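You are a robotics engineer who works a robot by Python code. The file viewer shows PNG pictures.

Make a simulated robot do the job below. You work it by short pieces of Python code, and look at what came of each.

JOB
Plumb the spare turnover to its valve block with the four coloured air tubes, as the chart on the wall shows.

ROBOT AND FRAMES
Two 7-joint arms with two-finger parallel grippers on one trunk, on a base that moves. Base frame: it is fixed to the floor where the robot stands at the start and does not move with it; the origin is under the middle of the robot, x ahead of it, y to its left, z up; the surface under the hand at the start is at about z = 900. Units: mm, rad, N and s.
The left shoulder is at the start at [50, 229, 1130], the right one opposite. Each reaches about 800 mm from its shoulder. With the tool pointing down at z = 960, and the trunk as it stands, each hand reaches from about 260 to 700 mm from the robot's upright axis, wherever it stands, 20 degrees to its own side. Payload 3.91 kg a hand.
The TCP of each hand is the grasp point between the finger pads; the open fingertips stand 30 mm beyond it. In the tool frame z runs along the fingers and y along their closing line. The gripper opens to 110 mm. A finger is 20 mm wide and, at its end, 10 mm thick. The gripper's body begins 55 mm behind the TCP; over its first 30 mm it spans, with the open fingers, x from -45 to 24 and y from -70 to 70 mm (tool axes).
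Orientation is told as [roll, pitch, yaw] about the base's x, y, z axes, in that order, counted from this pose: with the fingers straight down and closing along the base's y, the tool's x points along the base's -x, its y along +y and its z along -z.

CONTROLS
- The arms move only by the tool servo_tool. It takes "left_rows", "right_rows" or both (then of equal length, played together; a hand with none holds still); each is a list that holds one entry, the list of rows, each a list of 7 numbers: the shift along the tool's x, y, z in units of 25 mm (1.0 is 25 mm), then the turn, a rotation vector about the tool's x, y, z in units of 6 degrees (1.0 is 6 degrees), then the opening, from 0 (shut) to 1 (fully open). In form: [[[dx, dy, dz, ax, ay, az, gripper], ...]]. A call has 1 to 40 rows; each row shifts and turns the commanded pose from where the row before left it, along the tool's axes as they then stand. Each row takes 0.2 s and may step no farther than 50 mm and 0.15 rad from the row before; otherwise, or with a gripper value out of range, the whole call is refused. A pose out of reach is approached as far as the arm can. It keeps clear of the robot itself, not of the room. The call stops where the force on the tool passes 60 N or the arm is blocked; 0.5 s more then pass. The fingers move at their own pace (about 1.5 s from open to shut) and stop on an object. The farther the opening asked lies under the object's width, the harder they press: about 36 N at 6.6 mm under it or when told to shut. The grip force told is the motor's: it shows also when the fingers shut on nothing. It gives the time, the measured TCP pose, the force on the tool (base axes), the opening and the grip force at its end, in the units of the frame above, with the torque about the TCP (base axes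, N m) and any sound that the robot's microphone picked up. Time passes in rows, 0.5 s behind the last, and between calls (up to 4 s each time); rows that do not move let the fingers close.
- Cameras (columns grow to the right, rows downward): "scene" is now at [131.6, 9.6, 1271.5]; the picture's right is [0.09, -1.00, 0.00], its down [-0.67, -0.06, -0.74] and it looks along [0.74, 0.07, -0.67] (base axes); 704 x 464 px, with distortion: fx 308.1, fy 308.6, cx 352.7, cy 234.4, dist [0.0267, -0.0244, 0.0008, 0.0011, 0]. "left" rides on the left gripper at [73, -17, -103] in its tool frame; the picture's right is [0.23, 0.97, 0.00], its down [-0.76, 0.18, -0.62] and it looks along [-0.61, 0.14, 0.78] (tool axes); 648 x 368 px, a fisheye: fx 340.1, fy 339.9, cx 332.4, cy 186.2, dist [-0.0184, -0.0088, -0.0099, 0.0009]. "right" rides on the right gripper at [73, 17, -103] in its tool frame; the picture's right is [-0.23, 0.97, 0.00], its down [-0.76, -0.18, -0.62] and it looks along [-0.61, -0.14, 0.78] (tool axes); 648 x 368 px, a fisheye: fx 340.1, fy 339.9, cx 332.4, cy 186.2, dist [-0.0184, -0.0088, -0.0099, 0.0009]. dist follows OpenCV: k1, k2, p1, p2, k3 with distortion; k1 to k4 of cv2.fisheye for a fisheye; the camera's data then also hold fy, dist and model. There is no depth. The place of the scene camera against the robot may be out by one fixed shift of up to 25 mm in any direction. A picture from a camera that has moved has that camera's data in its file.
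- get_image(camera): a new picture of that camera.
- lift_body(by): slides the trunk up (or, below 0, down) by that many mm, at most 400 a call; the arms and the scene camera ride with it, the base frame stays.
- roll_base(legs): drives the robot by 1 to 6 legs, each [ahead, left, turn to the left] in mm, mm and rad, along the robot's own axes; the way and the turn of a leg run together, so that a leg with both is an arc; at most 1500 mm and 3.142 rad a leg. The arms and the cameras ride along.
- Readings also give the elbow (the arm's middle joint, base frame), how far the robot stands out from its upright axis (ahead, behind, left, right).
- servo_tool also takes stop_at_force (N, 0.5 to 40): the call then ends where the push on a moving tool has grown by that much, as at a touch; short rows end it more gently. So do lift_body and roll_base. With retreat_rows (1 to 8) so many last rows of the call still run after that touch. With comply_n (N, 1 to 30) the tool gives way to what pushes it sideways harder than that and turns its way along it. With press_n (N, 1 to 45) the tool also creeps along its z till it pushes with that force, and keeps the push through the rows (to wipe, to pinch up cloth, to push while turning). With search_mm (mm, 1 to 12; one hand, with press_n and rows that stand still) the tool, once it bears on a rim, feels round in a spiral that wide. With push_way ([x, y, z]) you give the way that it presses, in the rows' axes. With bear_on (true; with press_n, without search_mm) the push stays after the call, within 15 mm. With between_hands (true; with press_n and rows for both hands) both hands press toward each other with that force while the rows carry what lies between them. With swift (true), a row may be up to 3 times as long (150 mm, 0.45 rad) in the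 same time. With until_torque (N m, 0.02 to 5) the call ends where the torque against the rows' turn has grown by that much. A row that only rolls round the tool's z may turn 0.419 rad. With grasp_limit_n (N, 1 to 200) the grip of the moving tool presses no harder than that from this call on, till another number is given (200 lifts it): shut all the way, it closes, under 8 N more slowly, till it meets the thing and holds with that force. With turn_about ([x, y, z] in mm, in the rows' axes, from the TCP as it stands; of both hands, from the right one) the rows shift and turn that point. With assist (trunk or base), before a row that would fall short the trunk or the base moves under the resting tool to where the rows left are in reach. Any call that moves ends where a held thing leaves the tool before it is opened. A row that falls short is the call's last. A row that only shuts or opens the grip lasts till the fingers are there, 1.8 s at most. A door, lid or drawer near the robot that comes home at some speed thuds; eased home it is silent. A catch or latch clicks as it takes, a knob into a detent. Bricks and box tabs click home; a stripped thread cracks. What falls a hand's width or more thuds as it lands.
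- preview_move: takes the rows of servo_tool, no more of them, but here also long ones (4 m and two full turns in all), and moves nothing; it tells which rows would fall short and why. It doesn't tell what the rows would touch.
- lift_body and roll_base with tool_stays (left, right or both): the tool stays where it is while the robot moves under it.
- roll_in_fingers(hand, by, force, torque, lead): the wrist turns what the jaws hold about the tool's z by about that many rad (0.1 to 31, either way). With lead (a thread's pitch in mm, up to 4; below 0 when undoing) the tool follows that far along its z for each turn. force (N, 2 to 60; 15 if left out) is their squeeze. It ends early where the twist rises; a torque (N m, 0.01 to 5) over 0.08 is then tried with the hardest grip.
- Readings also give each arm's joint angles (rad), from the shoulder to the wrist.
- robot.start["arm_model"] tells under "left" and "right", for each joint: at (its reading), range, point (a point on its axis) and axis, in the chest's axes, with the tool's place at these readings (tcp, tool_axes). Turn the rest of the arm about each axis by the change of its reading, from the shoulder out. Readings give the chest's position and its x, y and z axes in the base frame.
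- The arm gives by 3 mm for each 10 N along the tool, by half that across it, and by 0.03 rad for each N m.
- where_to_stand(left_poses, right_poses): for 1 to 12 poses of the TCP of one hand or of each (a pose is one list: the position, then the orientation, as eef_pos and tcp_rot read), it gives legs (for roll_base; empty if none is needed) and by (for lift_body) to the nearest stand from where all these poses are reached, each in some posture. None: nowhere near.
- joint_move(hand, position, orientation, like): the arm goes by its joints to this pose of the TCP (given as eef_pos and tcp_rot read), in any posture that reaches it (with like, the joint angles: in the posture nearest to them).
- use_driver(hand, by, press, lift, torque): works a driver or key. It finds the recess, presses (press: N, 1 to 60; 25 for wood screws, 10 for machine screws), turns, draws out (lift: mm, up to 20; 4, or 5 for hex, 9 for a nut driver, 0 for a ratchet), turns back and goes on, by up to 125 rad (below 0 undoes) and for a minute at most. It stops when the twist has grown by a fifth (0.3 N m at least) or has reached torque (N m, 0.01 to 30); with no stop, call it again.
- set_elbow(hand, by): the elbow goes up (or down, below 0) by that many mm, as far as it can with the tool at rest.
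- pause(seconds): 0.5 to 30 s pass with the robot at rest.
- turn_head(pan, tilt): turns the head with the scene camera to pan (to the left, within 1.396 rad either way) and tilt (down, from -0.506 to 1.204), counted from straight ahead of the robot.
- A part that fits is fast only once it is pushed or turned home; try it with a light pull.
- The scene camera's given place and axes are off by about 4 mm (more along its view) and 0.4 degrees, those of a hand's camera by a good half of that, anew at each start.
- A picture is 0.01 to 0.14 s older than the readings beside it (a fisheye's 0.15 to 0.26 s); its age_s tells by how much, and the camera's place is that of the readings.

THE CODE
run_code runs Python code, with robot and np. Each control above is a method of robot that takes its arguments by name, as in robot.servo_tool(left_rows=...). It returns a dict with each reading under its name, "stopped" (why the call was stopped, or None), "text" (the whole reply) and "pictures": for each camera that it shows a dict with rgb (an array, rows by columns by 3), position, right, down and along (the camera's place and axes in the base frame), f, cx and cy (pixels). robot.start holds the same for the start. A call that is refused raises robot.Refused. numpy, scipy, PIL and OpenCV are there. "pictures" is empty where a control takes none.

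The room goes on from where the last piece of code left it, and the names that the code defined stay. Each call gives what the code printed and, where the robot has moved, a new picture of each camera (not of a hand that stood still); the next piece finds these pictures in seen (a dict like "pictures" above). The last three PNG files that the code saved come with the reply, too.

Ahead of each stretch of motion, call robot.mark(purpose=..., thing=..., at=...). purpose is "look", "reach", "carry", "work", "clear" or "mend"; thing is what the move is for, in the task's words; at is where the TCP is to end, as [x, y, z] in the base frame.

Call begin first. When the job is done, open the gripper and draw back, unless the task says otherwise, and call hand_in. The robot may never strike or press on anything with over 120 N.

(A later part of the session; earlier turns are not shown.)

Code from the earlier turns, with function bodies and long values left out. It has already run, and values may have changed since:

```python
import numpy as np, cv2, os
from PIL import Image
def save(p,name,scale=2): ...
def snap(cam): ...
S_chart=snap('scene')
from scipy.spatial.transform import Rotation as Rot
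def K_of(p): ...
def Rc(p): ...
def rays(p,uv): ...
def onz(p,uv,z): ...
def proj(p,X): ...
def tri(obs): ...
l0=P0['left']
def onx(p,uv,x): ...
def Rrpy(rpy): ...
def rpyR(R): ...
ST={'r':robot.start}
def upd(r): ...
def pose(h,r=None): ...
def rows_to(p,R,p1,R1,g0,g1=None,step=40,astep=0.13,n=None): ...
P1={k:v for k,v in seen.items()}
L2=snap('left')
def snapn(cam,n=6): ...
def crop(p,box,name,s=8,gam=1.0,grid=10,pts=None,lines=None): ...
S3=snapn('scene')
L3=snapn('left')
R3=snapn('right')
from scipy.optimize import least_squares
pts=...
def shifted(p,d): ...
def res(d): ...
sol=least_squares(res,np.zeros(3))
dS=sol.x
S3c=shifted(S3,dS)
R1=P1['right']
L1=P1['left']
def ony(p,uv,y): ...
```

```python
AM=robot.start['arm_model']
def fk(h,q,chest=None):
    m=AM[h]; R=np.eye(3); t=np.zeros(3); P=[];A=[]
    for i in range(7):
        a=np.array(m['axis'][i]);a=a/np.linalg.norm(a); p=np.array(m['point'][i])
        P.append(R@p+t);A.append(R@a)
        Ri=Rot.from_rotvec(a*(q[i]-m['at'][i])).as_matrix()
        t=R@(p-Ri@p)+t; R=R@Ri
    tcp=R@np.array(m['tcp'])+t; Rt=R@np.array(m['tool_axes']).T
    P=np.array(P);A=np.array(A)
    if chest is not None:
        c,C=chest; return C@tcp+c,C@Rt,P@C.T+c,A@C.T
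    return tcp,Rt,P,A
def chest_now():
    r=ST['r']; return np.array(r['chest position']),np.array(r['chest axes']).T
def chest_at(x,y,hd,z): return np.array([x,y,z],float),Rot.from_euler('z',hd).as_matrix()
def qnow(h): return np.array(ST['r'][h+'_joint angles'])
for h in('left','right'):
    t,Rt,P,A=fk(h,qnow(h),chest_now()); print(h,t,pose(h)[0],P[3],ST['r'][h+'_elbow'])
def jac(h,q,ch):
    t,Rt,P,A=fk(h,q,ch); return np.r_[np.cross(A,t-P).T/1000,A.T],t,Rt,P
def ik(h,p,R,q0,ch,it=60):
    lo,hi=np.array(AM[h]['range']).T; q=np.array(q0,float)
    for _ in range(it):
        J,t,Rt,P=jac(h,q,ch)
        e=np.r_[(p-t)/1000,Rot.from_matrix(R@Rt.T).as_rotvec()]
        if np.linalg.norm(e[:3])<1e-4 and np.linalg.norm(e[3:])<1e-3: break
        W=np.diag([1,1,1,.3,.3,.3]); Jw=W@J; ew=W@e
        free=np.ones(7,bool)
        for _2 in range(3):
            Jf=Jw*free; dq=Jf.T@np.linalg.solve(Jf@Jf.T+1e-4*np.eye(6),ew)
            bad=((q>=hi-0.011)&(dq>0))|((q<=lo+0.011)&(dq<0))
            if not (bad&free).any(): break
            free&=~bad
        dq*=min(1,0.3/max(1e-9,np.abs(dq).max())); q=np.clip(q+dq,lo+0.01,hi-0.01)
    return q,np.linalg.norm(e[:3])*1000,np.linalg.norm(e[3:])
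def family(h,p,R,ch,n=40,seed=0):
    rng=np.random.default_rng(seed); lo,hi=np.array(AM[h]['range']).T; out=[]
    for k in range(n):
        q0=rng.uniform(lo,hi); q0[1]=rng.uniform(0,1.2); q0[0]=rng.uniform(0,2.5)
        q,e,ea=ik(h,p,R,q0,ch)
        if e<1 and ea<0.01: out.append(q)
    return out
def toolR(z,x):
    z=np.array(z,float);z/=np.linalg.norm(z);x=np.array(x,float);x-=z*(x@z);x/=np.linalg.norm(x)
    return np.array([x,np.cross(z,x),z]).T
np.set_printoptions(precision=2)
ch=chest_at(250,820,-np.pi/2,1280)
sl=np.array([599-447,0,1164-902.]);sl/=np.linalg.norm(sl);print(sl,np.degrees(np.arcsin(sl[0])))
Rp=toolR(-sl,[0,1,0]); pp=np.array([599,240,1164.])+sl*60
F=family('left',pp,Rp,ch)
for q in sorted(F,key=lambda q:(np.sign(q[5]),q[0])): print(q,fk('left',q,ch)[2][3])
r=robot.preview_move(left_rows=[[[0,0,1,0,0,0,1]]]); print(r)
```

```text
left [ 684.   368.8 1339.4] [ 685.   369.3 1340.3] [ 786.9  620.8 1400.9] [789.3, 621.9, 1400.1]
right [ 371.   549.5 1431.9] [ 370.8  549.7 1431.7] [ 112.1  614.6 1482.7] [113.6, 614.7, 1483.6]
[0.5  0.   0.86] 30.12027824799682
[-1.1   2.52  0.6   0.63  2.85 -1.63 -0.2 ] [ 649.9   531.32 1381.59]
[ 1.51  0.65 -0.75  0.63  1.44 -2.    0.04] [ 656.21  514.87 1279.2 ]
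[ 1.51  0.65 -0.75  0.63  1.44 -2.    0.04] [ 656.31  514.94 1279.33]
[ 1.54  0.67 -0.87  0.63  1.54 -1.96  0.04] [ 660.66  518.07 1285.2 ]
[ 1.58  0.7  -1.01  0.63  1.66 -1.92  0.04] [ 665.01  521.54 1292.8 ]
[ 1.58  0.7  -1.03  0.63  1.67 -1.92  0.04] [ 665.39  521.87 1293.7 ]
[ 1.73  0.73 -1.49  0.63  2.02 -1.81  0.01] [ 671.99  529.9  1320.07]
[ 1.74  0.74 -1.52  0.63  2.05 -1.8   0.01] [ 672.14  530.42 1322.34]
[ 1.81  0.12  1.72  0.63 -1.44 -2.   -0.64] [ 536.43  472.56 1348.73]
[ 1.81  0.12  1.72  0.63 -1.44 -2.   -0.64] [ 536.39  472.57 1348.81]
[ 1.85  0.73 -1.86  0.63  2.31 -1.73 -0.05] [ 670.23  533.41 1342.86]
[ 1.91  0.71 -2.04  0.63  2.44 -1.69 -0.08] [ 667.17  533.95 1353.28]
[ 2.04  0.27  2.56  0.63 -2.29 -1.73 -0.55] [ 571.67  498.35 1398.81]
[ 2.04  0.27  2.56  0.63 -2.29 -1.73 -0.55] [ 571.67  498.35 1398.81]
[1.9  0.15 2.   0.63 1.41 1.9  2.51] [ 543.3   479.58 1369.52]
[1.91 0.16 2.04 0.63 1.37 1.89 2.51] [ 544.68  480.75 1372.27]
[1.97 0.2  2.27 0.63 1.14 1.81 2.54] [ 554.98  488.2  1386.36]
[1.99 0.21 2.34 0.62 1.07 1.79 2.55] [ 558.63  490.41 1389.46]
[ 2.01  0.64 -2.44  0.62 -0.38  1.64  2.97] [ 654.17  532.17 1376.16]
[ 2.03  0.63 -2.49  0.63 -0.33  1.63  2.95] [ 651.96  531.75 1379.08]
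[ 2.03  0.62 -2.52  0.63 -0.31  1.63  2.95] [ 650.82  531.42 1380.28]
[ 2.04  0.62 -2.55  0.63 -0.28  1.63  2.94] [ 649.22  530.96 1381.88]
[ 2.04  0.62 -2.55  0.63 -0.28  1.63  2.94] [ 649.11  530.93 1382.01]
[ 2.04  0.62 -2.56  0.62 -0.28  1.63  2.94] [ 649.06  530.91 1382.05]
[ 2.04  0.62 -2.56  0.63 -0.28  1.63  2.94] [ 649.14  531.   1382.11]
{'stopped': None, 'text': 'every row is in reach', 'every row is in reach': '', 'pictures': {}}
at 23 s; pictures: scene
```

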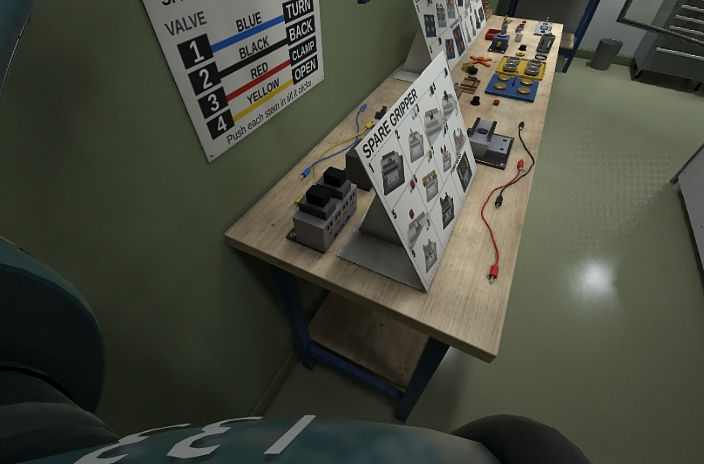

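```python
ch=chest_at(220,830,-np.pi/2,1280)
q0=qnow('left')
for tgt in ([560,300,1320.],[520,400,1330.],[600,330,1290.]):
    q1,e,ea=ik('left',np.array(tgt),Rp,[1.9,0.8,-1.7,1.0,2.0,-1.8,0.1],ch)
    print(tgt,q1,e,ea)
    for s in np.linspace(0,1,9):
        t,Rt,P,A=fk('left',q0+(q1-q0)*s,ch); print('  ',s,t.round(),P[3].round(),P[5].round())
```

```text
[560, 300, 1320.0] [ 1.99  0.84 -1.6   0.95  2.18 -1.85  0.3 ] 0.04593415851721665 0.0003780707312836235
   0.0 [ 492.  290. 1339.] [ 603.  538. 1400.] [ 492.  290. 1529.]
   0.125 [ 640.  343. 1413.] [ 658.  622. 1448.] [ 624.  366. 1601.]
   0.25 [ 768.  432. 1427.] [ 704.  709. 1442.] [ 763.  468. 1613.]
   0.375 [ 847.  502. 1371.] [ 738.  767. 1393.] [ 876.  553. 1552.]
   0.5 [ 864.  513. 1281.] [ 756.  779. 1325.] [ 937.  572. 1447.]
   0.625 [ 821.  462. 1213.] [ 757.  743. 1270.] [ 933.  515. 1357.]
   0.75 [ 736.  386. 1202.] [ 741.  677. 1256.] [ 869.  416. 1334.]
   0.875 [ 639.  326. 1245.] [ 710.  612. 1292.] [ 767.  332. 1385.]
   1.0 [ 560.  300. 1320.] [ 667.  577. 1369.] [ 655.  300. 1484.]
[520, 400, 1330.0] [ 2.08  1.12 -1.56  1.53  2.26 -1.76  0.63] 0.06300209249174384 4.298249610408788e-05
   0.0 [ 492.  290. 1339.] [ 603.  538. 1400.] [ 492.  290. 1529.]
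   0.125 [ 608.  341. 1417.] [ 650.  620. 1455.] [ 585.  367. 1604.]
   0.25 [ 714.  420. 1444.] [ 691.  707. 1460.] [ 692.  458. 1629.]
   0.375 [ 784.  487. 1411.] [ 725.  774. 1422.] [ 789.  536. 1595.]
   0.5 [ 803.  508. 1346.] [ 748.  800. 1362.] [ 848.  566. 1521.]
   0.625 [ 768.  481. 1291.] [ 758.  783. 1307.] [ 854.  537. 1451.]
   0.75 [ 692.  434. 1275.] [ 756.  735. 1281.] [ 806.  474. 1422.]
   0.875 [ 599.  403. 1296.] [ 742.  680. 1299.] [ 717.  418. 1444.]
   1.0 [ 520.  400. 1330.] [ 719.  645. 1355.] [ 615.  400. 1494.]
[600, 330, 1290.0] [ 1.96  1.01 -1.61  1.09  2.17 -1.83  0.26] 0.07560811791338443 0.0001366810509064892
   0.0 [ 492.  290. 1339.] [ 603.  538. 1400.] [ 492.  290. 1529.]
   0.125 [ 629.  340. 1413.] [ 653.  619. 1450.] [ 608.  363. 1601.]
   0.25 [ 750.  424. 1434.] [ 697.  704. 1451.] [ 735.  458. 1620.]
   0.375 [ 832.  497. 1389.] [ 731.  767. 1410.] [ 846.  542. 1573.]
   0.5 [ 858.  520. 1307.] [ 752.  789. 1348.] [ 913.  573. 1481.]
   0.625 [ 828.  485. 1236.] [ 759.  766. 1292.] [ 923.  535. 1393.]
   0.75 [ 758.  419. 1210.] [ 752.  712. 1268.] [ 877.  452. 1354.]
   0.875 [ 672.  360. 1234.] [ 732.  651. 1288.] [ 792.  372. 1381.]
   1.0 [ 600.  330. 1290.] [ 701.  612. 1349.] [ 695.  330. 1454.]
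at 23 s; pictures: none, as the robot has not moved
```

```python
def path_q(h,q,poses,ch,n=8):
    out=[];t,R,_,_=fk(h,q,ch)
    for p1,R1 in poses:
        rv=Rot.from_matrix(R.T@R1).as_rotvec();worst=0
        for k in range(1,n+1):
            q,e,ea=ik(h,t+(p1-t)*k/n,R@Rot.from_rotvec(rv*k/n).as_matrix(),q,ch); worst=max(worst,e+ea*200)
        t,R=p1,R1; out.append((q.copy(),worst,fk(h,q,ch)[2][3]))
    return out
top=np.array([599,250,1164.])
for by,cz in [(830,1280),(830,1220),(830,1170),(820,1200)]:
    ch=chest_at(398,by,-1.542,cz)
    print(by,cz)
    for q,w,el in path_q('left',qnow('left'),[(top+sl*60,Rp),(top-sl*5,Rp),(top-sl*5+[-55,0,3],Rp)],ch): print('  ',q,round(w,1),el.round())
```

```text
830 1280
   [-1.14  2.56  1.04  1.01  2.53 -1.4   0.23] 0.5 [ 792.  543. 1382.]
   [-1.14  2.56  0.92  1.18  2.58 -1.17  0.24] 15.2 [ 794.  543. 1380.]
   [-1.14  2.56  1.    1.32  2.49 -1.07  0.4 ] 37.3 [ 793.  543. 1381.]
830 1220
   [-1.14  2.56  1.26  0.93  2.4  -1.56  0.33] 5.8 [ 791.  544. 1326.]
   [-1.14  2.56  1.1   1.1   2.48 -1.34  0.33] 9.7 [ 792.  544. 1323.]
   [-1.14  2.56  1.17  1.24  2.41 -1.24  0.48] 32.1 [ 791.  544. 1325.]
830 1170
   [-1.14  2.56  1.44  0.89  2.29 -1.67  0.4 ] 18.4 [ 790.  545. 1280.]
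   [-1.14  2.56  1.27  1.04  2.39 -1.47  0.4 ] 17.1 [ 791.  544. 1276.]
   [-1.14  2.56  1.32  1.19  2.35 -1.37  0.54] 35.8 [ 791.  544. 1277.]
820 1200
   [-1.14  2.56  1.34  0.92  2.35 -1.62  0.37] 0.5 [ 791.  535. 1308.]
   [-1.14  2.55  1.17  1.08  2.44 -1.41  0.37] 0.9 [ 792.  534. 1305.]
   [-1.14  2.55  1.24  1.23  2.38 -1.3   0.52] 23.9 [ 791.  534. 1306.]
at 23 s; pictures: none, as the robot has not moved
```

```python
a=np.radians(20)
zt=np.cos(a)*np.array([0,-1,0.])-np.sin(a)*sl
Rg=toolR(zt,-sl)
g=np.array([447,428,902.])+sl*135
pre=g-zt*85
print(g,pre,Rg)
ch=chest_now()
for q,w,el in path_q('right',qnow('right'),[(pre,Rg),(g,Rg),(g+[-55,0,0],Rg)],ch,16): print('  ',q,round(w,1),el.round())
p,R=pose('right')
rows=rows_to(p,R,pre,Rg,1,0.4)
print(len(rows),robot.preview_move(right_rows=[rows])['text'])
rows2=rows+rows_to(pre,Rg,g,Rg,0.4)+rows_to(g,Rg,g+[-55,0,0],Rg,0.4)
print(robot.preview_move(right_rows=[rows2])['text'])
```

```text
[ 514.75  428.   1018.77] [ 529.33  507.87 1043.92] [[-0.47  0.86 -0.17]
 [ 0.34  0.   -0.94]
 [-0.81 -0.5  -0.3 ]]
   [ 1.41 -0.39 -2.06  1.57 -2.7   2.   -1.46] 3.9 [ 311.  573. 1227.]
   [ 1.41 -0.32 -2.12  1.4  -2.75  1.77 -1.5 ] 0.1 [ 289.  564. 1223.]
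   [ 1.45 -0.16 -2.15  1.61 -2.78  1.81 -1.44] 0.0 [ 244.  546. 1234.]
11 every row is in reach
every row is in reach
at 23 s; pictures: scene
```

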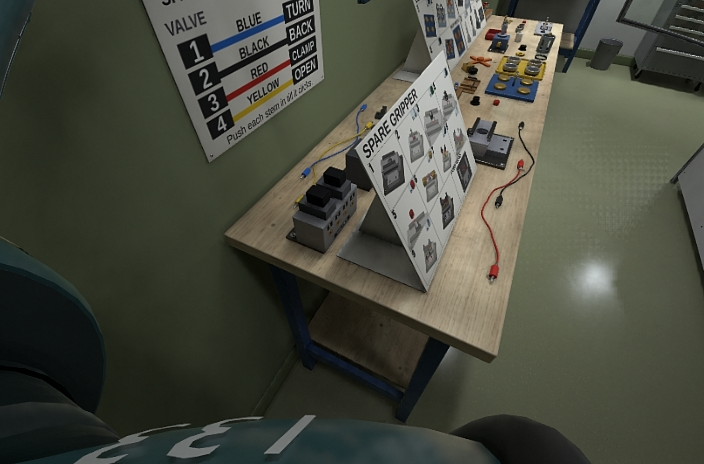

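```python
def brief(r,h=None):
    for k in (['left','right'] if h is None else [h]):
        print(k,'pos',r[k+'_eef_pos'],'rot',r[k+'_tcp_rot'],'F',r[k+'_wrist_force'],'T',r[k+'_torque'],'w',r[k+'_grip_width'],'gf',r[k+'_finger_force'])
        print('   q',r[k+'_joint angles'],'elbow',r[k+'_elbow'])
    known=('clock','left_','right_','trunk travel','chest axes','head pan')
    print('t',r['clock'],'stopped',r['stopped'],'|',' | '.join(l for l in r['text'].split('\n') if not l.startswith(known)))
robot.mark(purpose='reach',thing='stand-up sheet that blocks the ports',at=[float(x) for x in pre])
r=upd(robot.servo_tool(right_rows=[rows])); brief(r)
R4=snapn('right');S4=snapn('scene')
Image.fromarray(R4['rgb']).rotate(180).resize((1620,920),Image.LANCZOS).save('a.png')
```

```text
left pos [684.9, 369.1, 1340.1] rot [0.001, -0.005, -1.541] F [-0.1, -0.2, -0.1] T [0.02, 0.01, 0.02] w 109.8 gf 0.1
   q [-1.114, 2.557, 1.595, 1.03, 1.766, -1.998, 0.492] elbow [789.3, 621.9, 1400.1]
right pos [527.9, 506.4, 1044.6] rot [-1.043, -0.952, -0.627] F [-0.4, -0.2, 0.7] T [-0.02, 0.0, 0.0] w 44.3 gf 0.2
   q [1.447, -0.412, -2.089, 1.569, -2.644, 1.993, -1.414] elbow [318.0, 573.8, 1240.0]
t 26.1 stopped None | right joints allow a turn about the tool's z of: [4.363, -1.571] | robot x, y, heading: [397.9, 900.6, -1.542] | stands out: [586.0, 295.0, 443.0, 296.0] | chest position: [396.0, 900.0, 1281.8]
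at 26 s; pictures: scene, right, a.png
```

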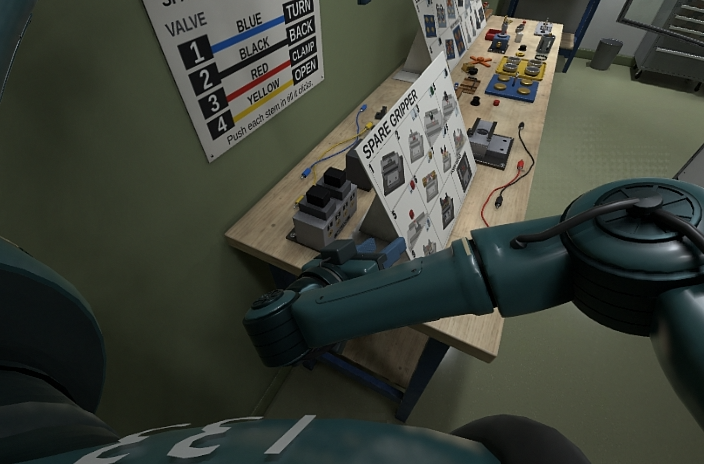

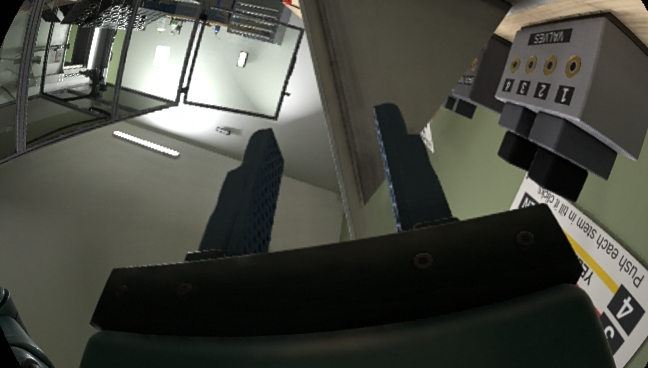

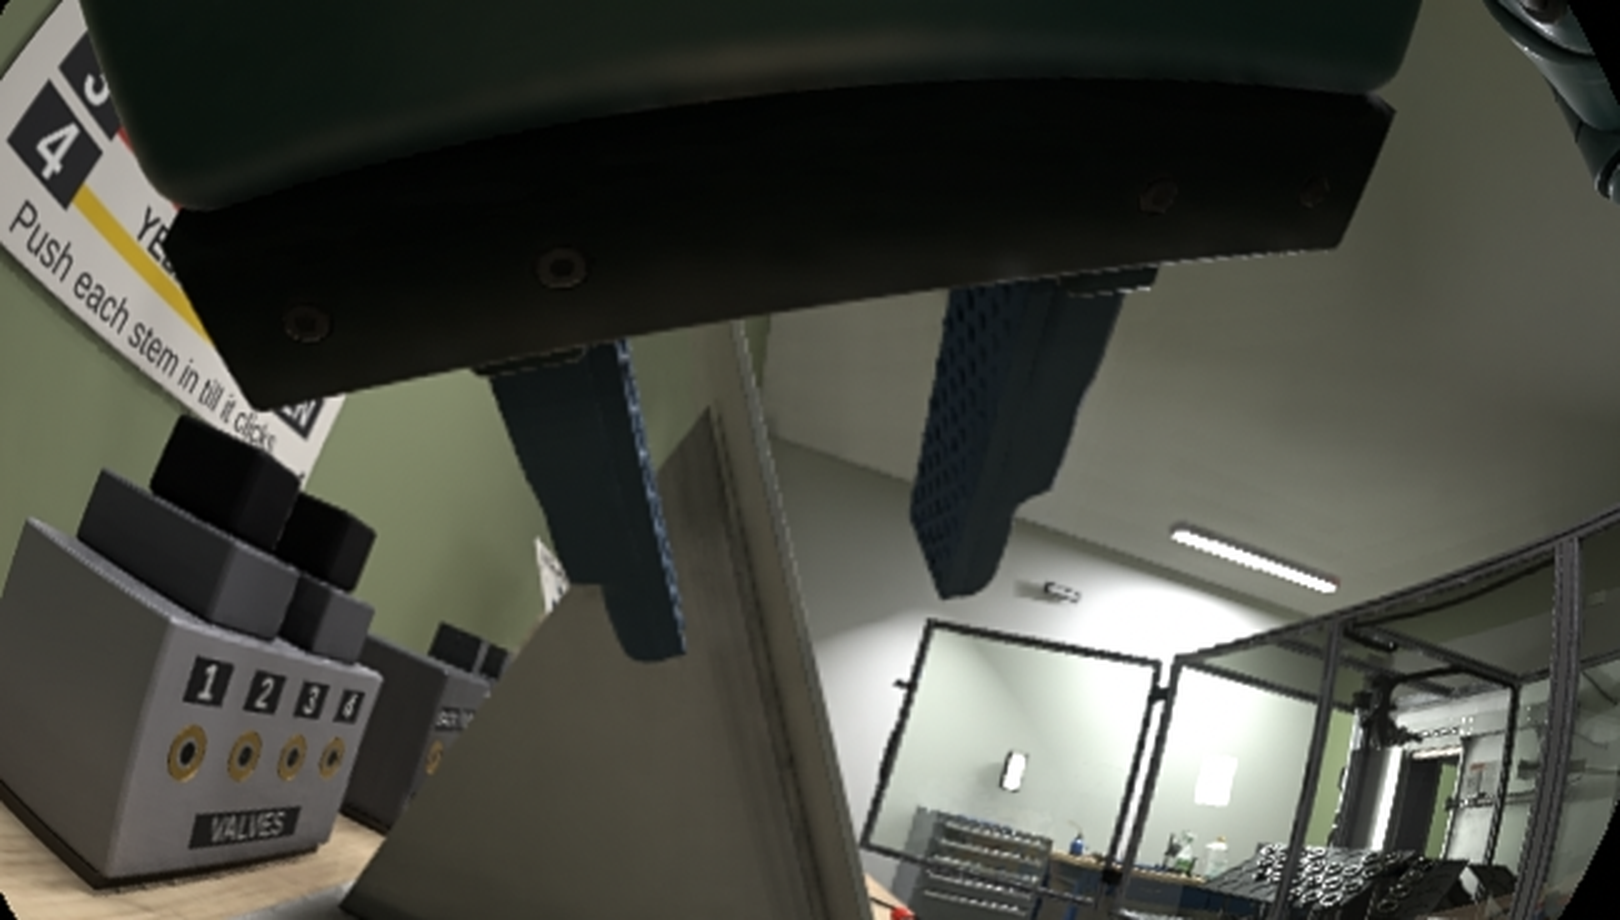

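```python
def cropr(p,box,name,s=8,gam=1.0,grid=10,pts=None,lines=None): crop(p,box,name,s,gam,grid,pts,lines)
crop(R4,(440,0,648,170),'a.png',7,0.6)
edge=np.array([[447,449,902.]])+np.linspace(0,300,30)[:,None]*sl
crop(R4,(270,0,420,250),'b.png',5,0.6,lines=[proj(R4,edge)])
print(R4['position'])
```

```text
[ 526.7  627.4 1009.3]
at 26 s; pictures: a.png, b.png
```

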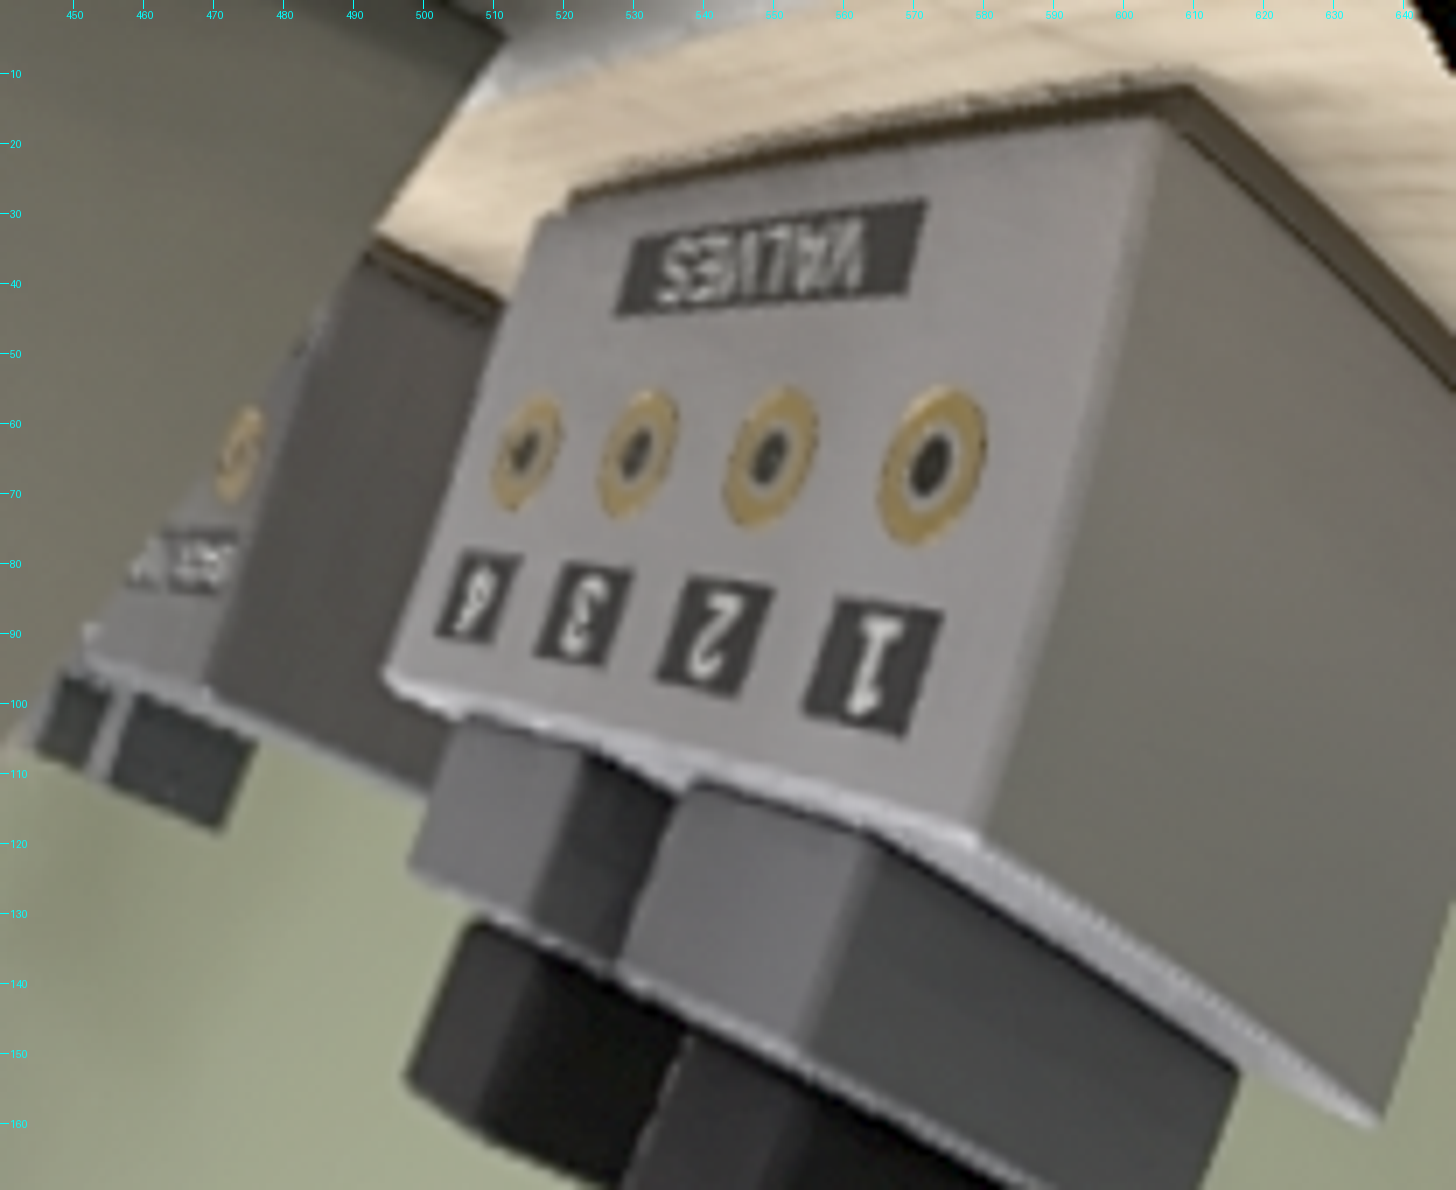

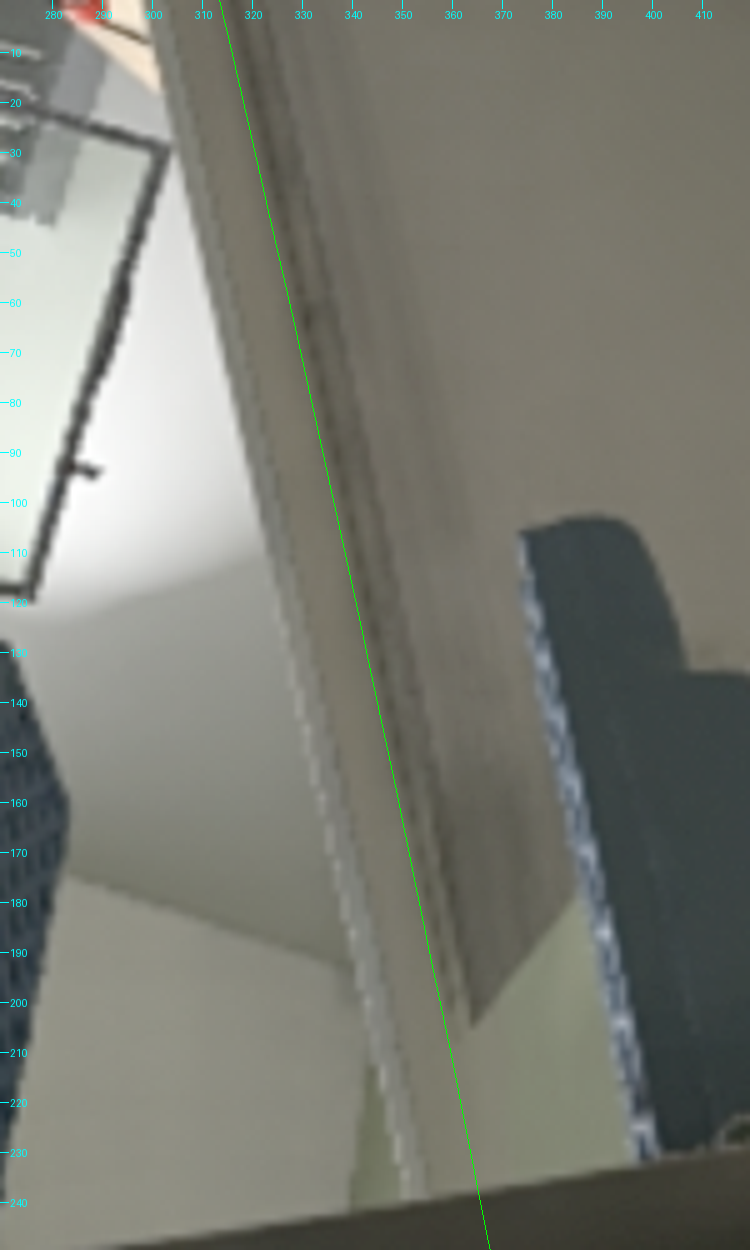

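```python
E=ony(R4,[(302.5,10),(323.5,100),(341,180),(352.5,238)],449); nrm=np.array([sl[2],0,-sl[0]])
print(E,(E-[447,449,902])@nrm)
pv=[(572.7,65.8),(549.5,64.9),(530.6,64.5),(514.5,64.4)]
print('ports x=657',onx(R4,pv,657))
for uv,o in zip(pv,[(330,231.7),(337.6,222),(344.8,212.4),(351.7,203)]): print(tri([(R4,uv),(S3c,o)]))
print(tri([(R4,pv[0]),(R3,(491.7,45))]),tri([(R4,pv[1]),(R3,(492,61))]))
print('corner',tri([(R4,(579.5,120)),(R3,(499,38))]),tri([(R4,(494,96.5)),(L3,(305.5,45))]),tri([(R4,(609.5,11.5)),(R3,(484.5,28))]))
print('gusset',tri([(R4,(512,5)),(S3c,(358.3,230))]),ony(R4,[(512,5),(445,100),(363.5,205)],365))
off=((E-[447,449,902])@nrm)[1:3].mean()
g2=g+nrm*off
p,R=pose('right')
rows=rows_to(p,R,pre+nrm*off-(-zt)*20,Rg,0.4,0.35,n=1)+rows_to(pre+nrm*off+zt*20,Rg,g2,Rg,0.35,0.25,n=3)
robot.mark(purpose='reach',thing='stand-up sheet that blocks the ports',at=[float(x) for x in g2])
r=upd(robot.servo_tool(right_rows=[rows],stop_at_force=6)); brief(r,'right')
R5=snapn('right')
Image.fromarray(R5['rgb']).rotate(180).resize((1620,920),Image.LANCZOS).save('a.png')
```

```text
[[ 487.57  449.    985.52]
 [ 512.88  449.   1028.68]
 [ 535.31  449.   1067.64]
 [ 553.06  449.   1099.56]] [-6.82 -6.58 -6.73 -7.4 ]
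ports x=657 [[657.   427.97 947.14]
 [657.   395.21 947.21]
 [657.   362.9  947.23]
 [657.   329.85 947.23]]
(array([654.02, 433.08, 948.69]), [0.3, 0.3])
(array([653.02, 403.5 , 949.38]), [0.6, 0.6])
(array([653.08, 372.46, 949.45]), [0.7, 0.7])
(array([653.39, 340.32, 949.43]), [0.9, 0.9])
(array([652.79, 433.82, 948.94]), [0.3, 0.3]) (array([653.18, 400.99, 948.69]), [0.5, 0.5])
corner (array([653.31, 457.8 , 983.09]), [1.1, 1.1]) (array([657.83, 313.65, 982.32]), [3.2, 3.2]) (array([657.71, 456.86, 905.02]), [0.3, 0.3])
gusset (array([622.01, 371.31, 909.39]), [0.1, 0.1]) [[ 624.21  365.    906.92]
 [ 595.56  365.   1005.79]
 [ 563.93  365.   1109.66]]
right pos [509.3, 428.8, 1022.5] rot [-1.034, -0.949, -0.63] F [0.1, 0.3, -0.4] T [0.0, 0.03, -0.01] w 27.2 gf 0.1
   q [1.452, -0.319, -2.15, 1.431, -2.695, 1.759, -1.459] elbow [290.7, 563.2, 1238.4]
t 30.0 stopped None | right joints allow a turn about the tool's z of: [4.538, -1.571] | robot x, y, heading: [397.9, 900.6, -1.542] | stands out: [586.0, 295.0, 443.0, 295.0] | chest position: [396.4, 901.2, 1281.2]
at 30 s; pictures: scene, right, a.png
```

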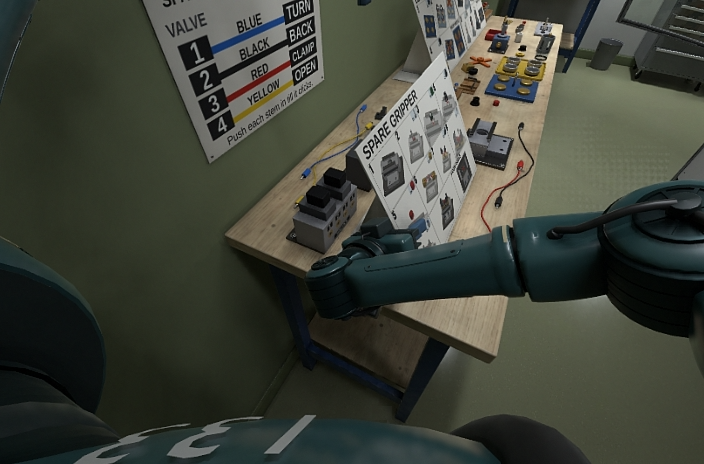

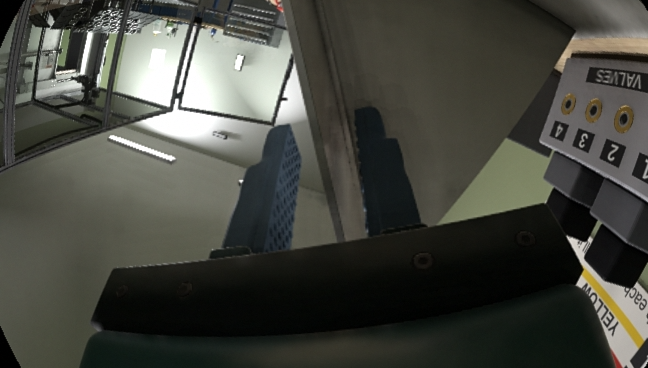

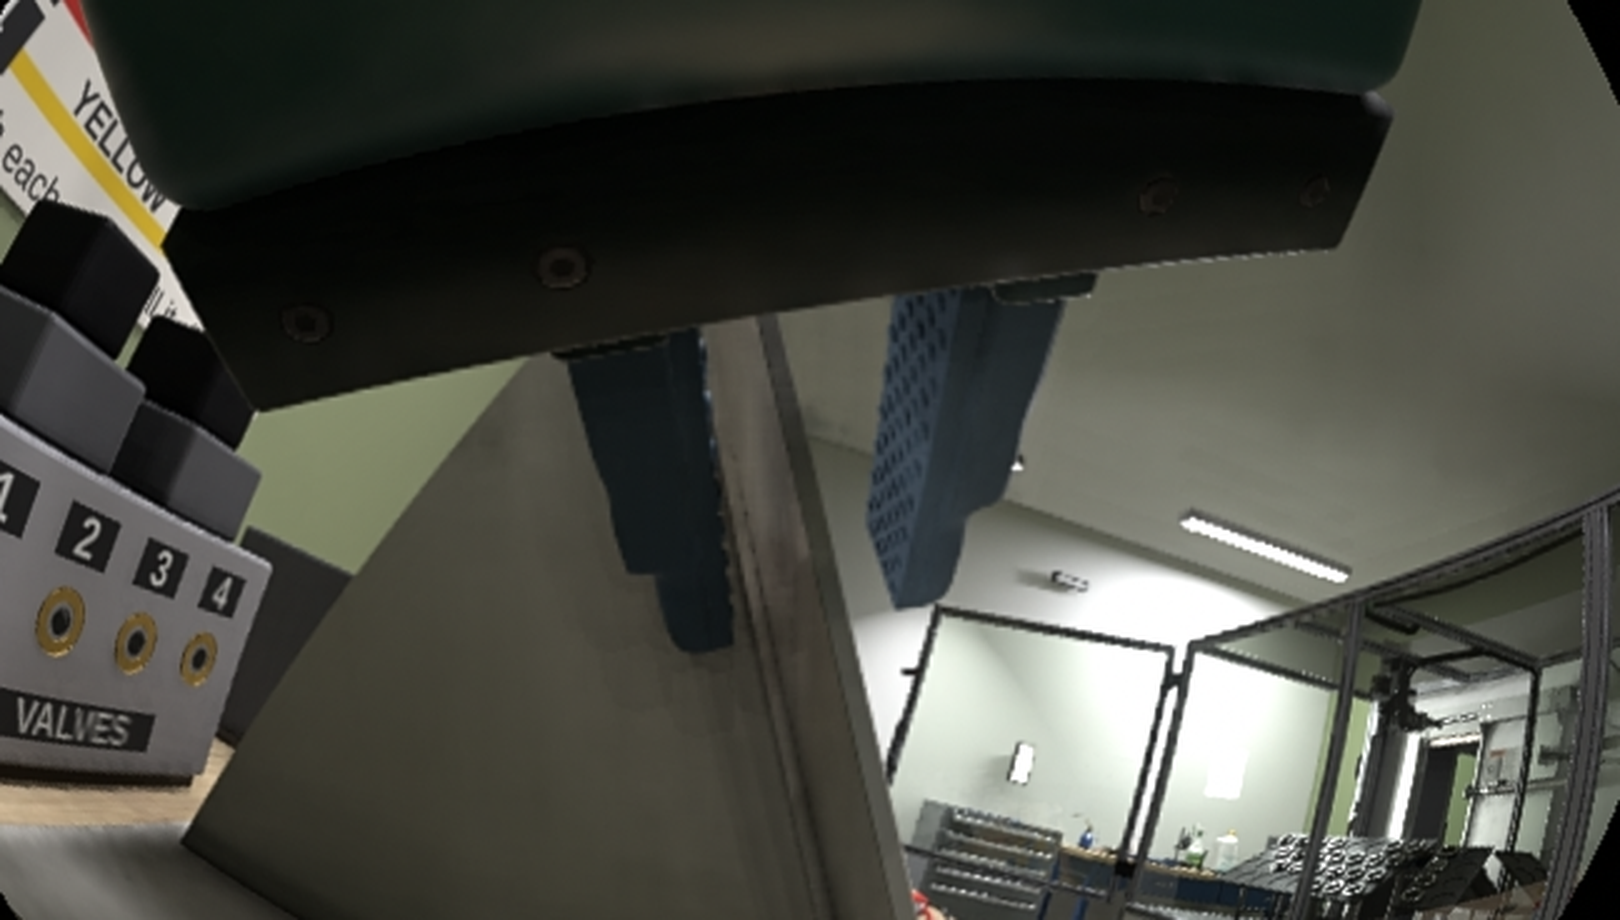

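```python
p,R=pose('right')
robot.mark(purpose='work',thing='stand-up sheet that blocks the ports',at=[float(x) for x in p+[-6,0,0]])
r=upd(robot.servo_tool(right_rows=[[[0,0,0,0,0,0,0.0]]],grasp_limit_n=20)); brief(r,'right')
```

```text
right pos [509.4, 428.7, 1022.2] rot [-1.027, -0.947, -0.632] F [0.4, -0.8, 0.3] T [0.06, -0.04, 0.11] w 2.8 gf 20.4
   q [1.452, -0.318, -2.15, 1.433, -2.695, 1.756, -1.457] elbow [292.2, 562.4, 1241.3]
t 31.3 stopped None | right joints allow a turn about the tool's z of: [4.538, -1.571] | robot x, y, heading: [397.9, 900.6, -1.542] | stands out: [586.0, 295.0, 443.0, 295.0] | chest position: [396.3, 901.2, 1281.2]
at 31 s; pictures: scene, right
```

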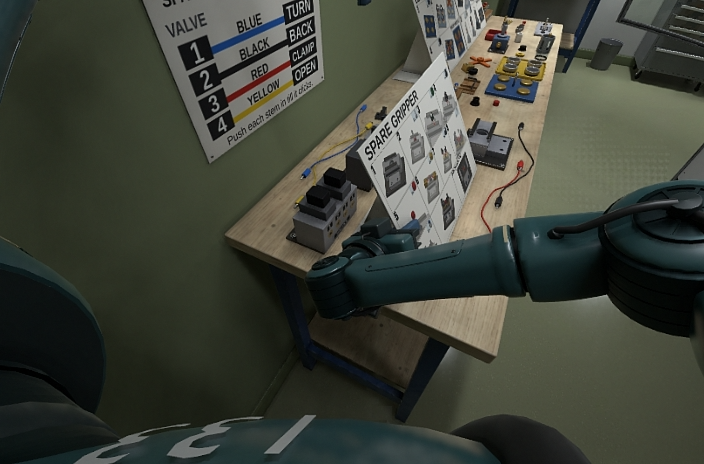

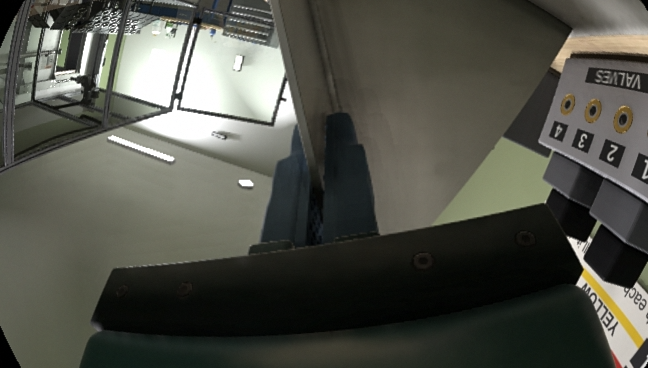

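```python
print('cabinet',onz(S3c,[(1478/2.2,405/2.2),(1547/2.2,585/2.2)],0),onz(R3,[(216,257),(152,139),(113,96),(85,13)],0))
c,C=chest_now()
fl=onz(S3c,[(u/2.2,v/2.2) for u,v in [(250,930),(330,940),(560,915),(760,920),(960,955),(1080,905),(1300,1010)]],0)
print('floor seen, robot frame',((fl-c)@C)[:,:2])
GRIP_STAND=pose('right'); BASE_STAND=(397.9,900.6,-1.542); Q_STAND=qnow('right')
S_before=S3
robot.mark(purpose='carry',thing='stand-up sheet that blocks the ports',at=[60,480,1100])
r=upd(robot.servo_tool(right_rows=[[[0,0,0,0,0,0,0.0]]],grasp_limit_n=200)); brief(r,'right')
p,R=pose('right')
r=upd(robot.servo_tool(right_rows=[rows_to(p,R,p+[-8,0,22],R,0,n=3)+[[0,0,0,0,0,0,0]]*3],stop_at_force=15)); brief(r,'right')
```

```text
cabinet [[ -782.59 -1782.49     0.  ]
 [ -847.1  -1019.11     0.  ]] [[ -837.12 -1069.48     0.  ]
 [ -804.23   -31.3     -0.  ]
 [ -930.84   299.92    -0.  ]
 [ -900.5    827.12     0.  ]]
floor seen, robot frame [[ -58.96  984.06]
 [  -5.24  841.37]
 [ 205.12  497.59]
 [ 355.32  168.04]
 [ 460.38 -170.21]
 [ 631.37 -345.62]
 [ 628.85 -708.26]]
right pos [509.3, 428.6, 1022.4] rot [-1.027, -0.947, -0.632] F [0.5, 0.2, 0.6] T [0.0, 0.02, 0.02] w 2.8 gf 35.9
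   q [1.454, -0.316, -2.149, 1.435, -2.695, 1.756, -1.457] elbow [292.2, 562.4, 1241.3]
t 31.6 stopped None | right joints allow a turn about the tool's z of: [4.538, -1.571] | robot x, y, heading: [397.9, 900.6, -1.542] | stands out: [586.0, 295.0, 443.0, 295.0] | chest position: [396.4, 901.1, 1281.2]
right pos [503.0, 427.9, 1043.5] rot [-1.025, -0.947, -0.634] F [-0.6, 0.1, -2.4] T [0.48, 0.07, 0.02] w 2.8 gf 35.9
   q [1.506, -0.284, -2.119, 1.501, -2.672, 1.773, -1.47] elbow [280.5, 553.4, 1253.2]
t 33.3 stopped None | right joints allow a turn about the tool's z of: [4.538, -1.571] | robot x, y, heading: [397.9, 900.6, -1.542] | stands out: [587.0, 295.0, 443.0, 295.0] | chest position: [396.4, 900.9, 1281.2]
at 33 s; pictures: scene, right
```

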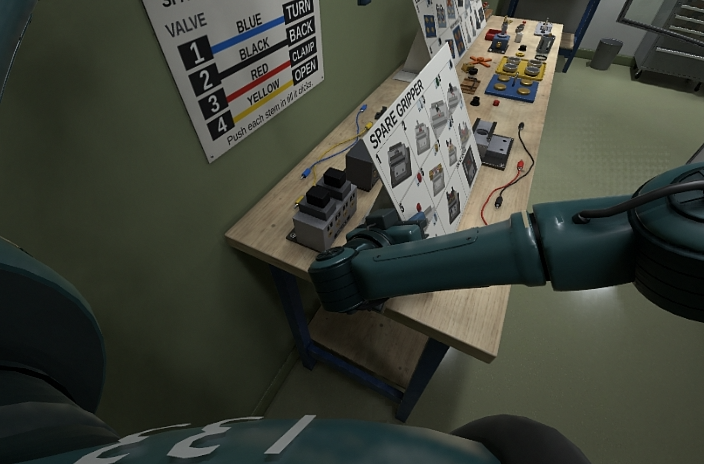

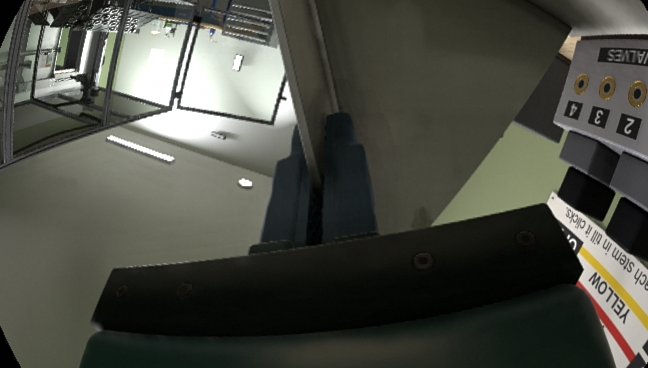

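```python
def rows_path(p,R,way,g,step=40,astep=0.13):
    rows=[]
    for w in way:
        p1,R1=np.array(w[0],float),w[1]; g1=w[2] if len(w)>2 and w[2] is not None else g
        st=w[3] if len(w)>3 else step
        rows+=rows_to(p,R,p1,R1,g,g1,st,astep); p,R,g=p1,R1,g1
    return rows
Rs0=snapn('right',3)
p,R=pose('right')
way=[(p+[-30,10,45],R,0,20),(p+[-120,45,80],R,0,30),([100,540,1120],R,0,40),([30,560,1110],R,0,25)]
for q,w,el in path_q('right',qnow('right'),[(np.array(w[0],float),w[1]) for w in way],chest_now()): print('  ',q,round(w,1),el.round())
rows=rows_path(p,R,way,0)
t=robot.preview_move(right_rows=[rows])['text'];print(len(rows),t)
if t.startswith('every'):
    robot.mark(purpose='carry',thing='stand-up sheet that blocks the ports',at=[30,560,1110])
    r=upd(robot.servo_tool(right_rows=[rows])); brief(r,'right')
    Rs1=snapn('right',3)
    S5=snapn('scene'); save(S5,'a.png',2.2)
    A=np.hstack([Rs0['rgb'][0:150,480:648],Rs1['rgb'][0:150,480:648]]); Image.fromarray(A).resize((1344,600),Image.BICUBIC).save('b.png')
```

```text
[ 1.62 -0.17 -2.05  1.72 -2.63  1.86 -1.47] 0.1 [ 249.  544. 1287.]
   [ 1.73  0.07 -2.05  2.14 -2.62  1.99 -1.39] 0.0 [ 174.  536. 1320.]
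   [ 2.04  0.75 -2.56  2.5  -2.85  1.71 -1.39] 118.1 [ -28.  621. 1372.]
   [ 2.34  2.45 -2.56  2.5  -2.85  0.68 -2.99] 124.2 [ -41.  993. 1108.]
18 right hand would fall short: row 11, 12, 13, 14, 15, 16, 17, 18 (row 11: joint 4 at its end (1 is at the shoulder); short by 17.0 mm and 0.0 rad; the last pose is in reach with the trunk moved by -300.0 mm; with assist the robot looks for a place from which the rows are in reach)
at 33 s; pictures: scene
```

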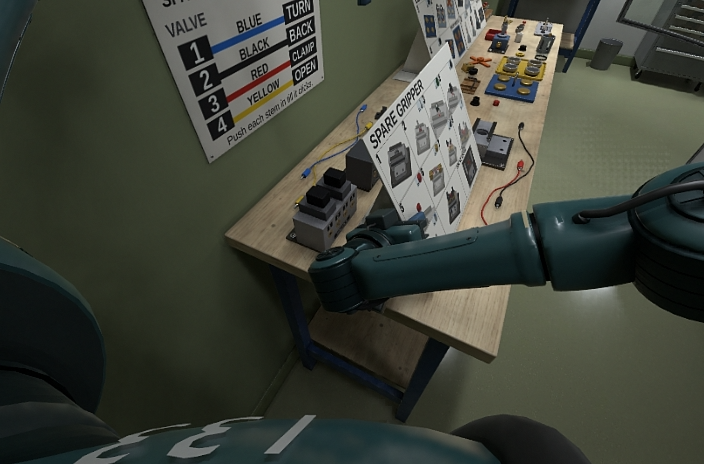

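```python
Rz=lambda d:Rot.from_euler('z',d,degrees=True).as_matrix()
p,R=pose('right')
way=[(p+[-30,10,45],R,0,20),(p+[-110,15,80],Rz(-3)@R,0,30),([230,400,1130],Rz(-15)@R,0,40),([40,400,1120],Rz(-35)@R,0,35)]
for q,w,el in path_q('right',qnow('right'),[(np.array(w[0],float),w[1]) for w in way],chest_now()): print('  ',q,round(w,1),el.round())
rows=rows_path(p,R,way,0)
t=robot.preview_move(right_rows=[rows])['text'];print(len(rows),t)
if t.startswith('every'):
    robot.mark(purpose='carry',thing='stand-up sheet that blocks the ports',at=[40,400,1120])
    r=upd(robot.servo_tool(right_rows=[rows])); brief(r,'right')
    Rs1=snapn('right',3)
    S5=snapn('scene'); save(S5,'a.png',2.2)
    A=np.hstack([Rs0['rgb'][0:150,480:648],Rs1['rgb'][0:150,480:648]]); Image.fromarray(A).resize((1344,600),Image.BICUBIC).save('b.png')
```

```text
[ 1.62 -0.17 -2.05  1.72 -2.63  1.86 -1.47] 0.1 [ 249.  544. 1287.]
   [ 1.72  0.05 -2.03  2.01 -2.6   1.93 -1.44] 0.0 [ 180.  536. 1319.]
   [ 1.83  0.48 -2.18  2.15 -2.67  1.82 -1.44] 0.0 [  48.  564. 1341.]
   [ 1.92  0.9  -2.37  2.12 -2.75  1.73 -1.47] 0.0 [ -60.  642. 1337.]
17 every row is in reach
right pos [40.2, 404.4, 1119.6] rot [-1.019, -0.951, -1.252] F [0.0, 0.7, -3.4] T [0.41, -0.26, -0.04] w 2.8 gf 36.0
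   q [2.016, 0.84, -2.498, 2.138, -2.691, 1.702, -1.372] elbow [-48.4, 635.6, 1356.1]
t 37.2 stopped None | right joints allow a turn about the tool's z of: [4.538, -1.571] | robot x, y, heading: [397.8, 900.6, -1.542] | stands out: [586.0, 295.0, 442.0, 525.0] | chest position: [395.4, 901.0, 1279.7]
at 37 s; pictures: scene, right, a.png, b.png
```

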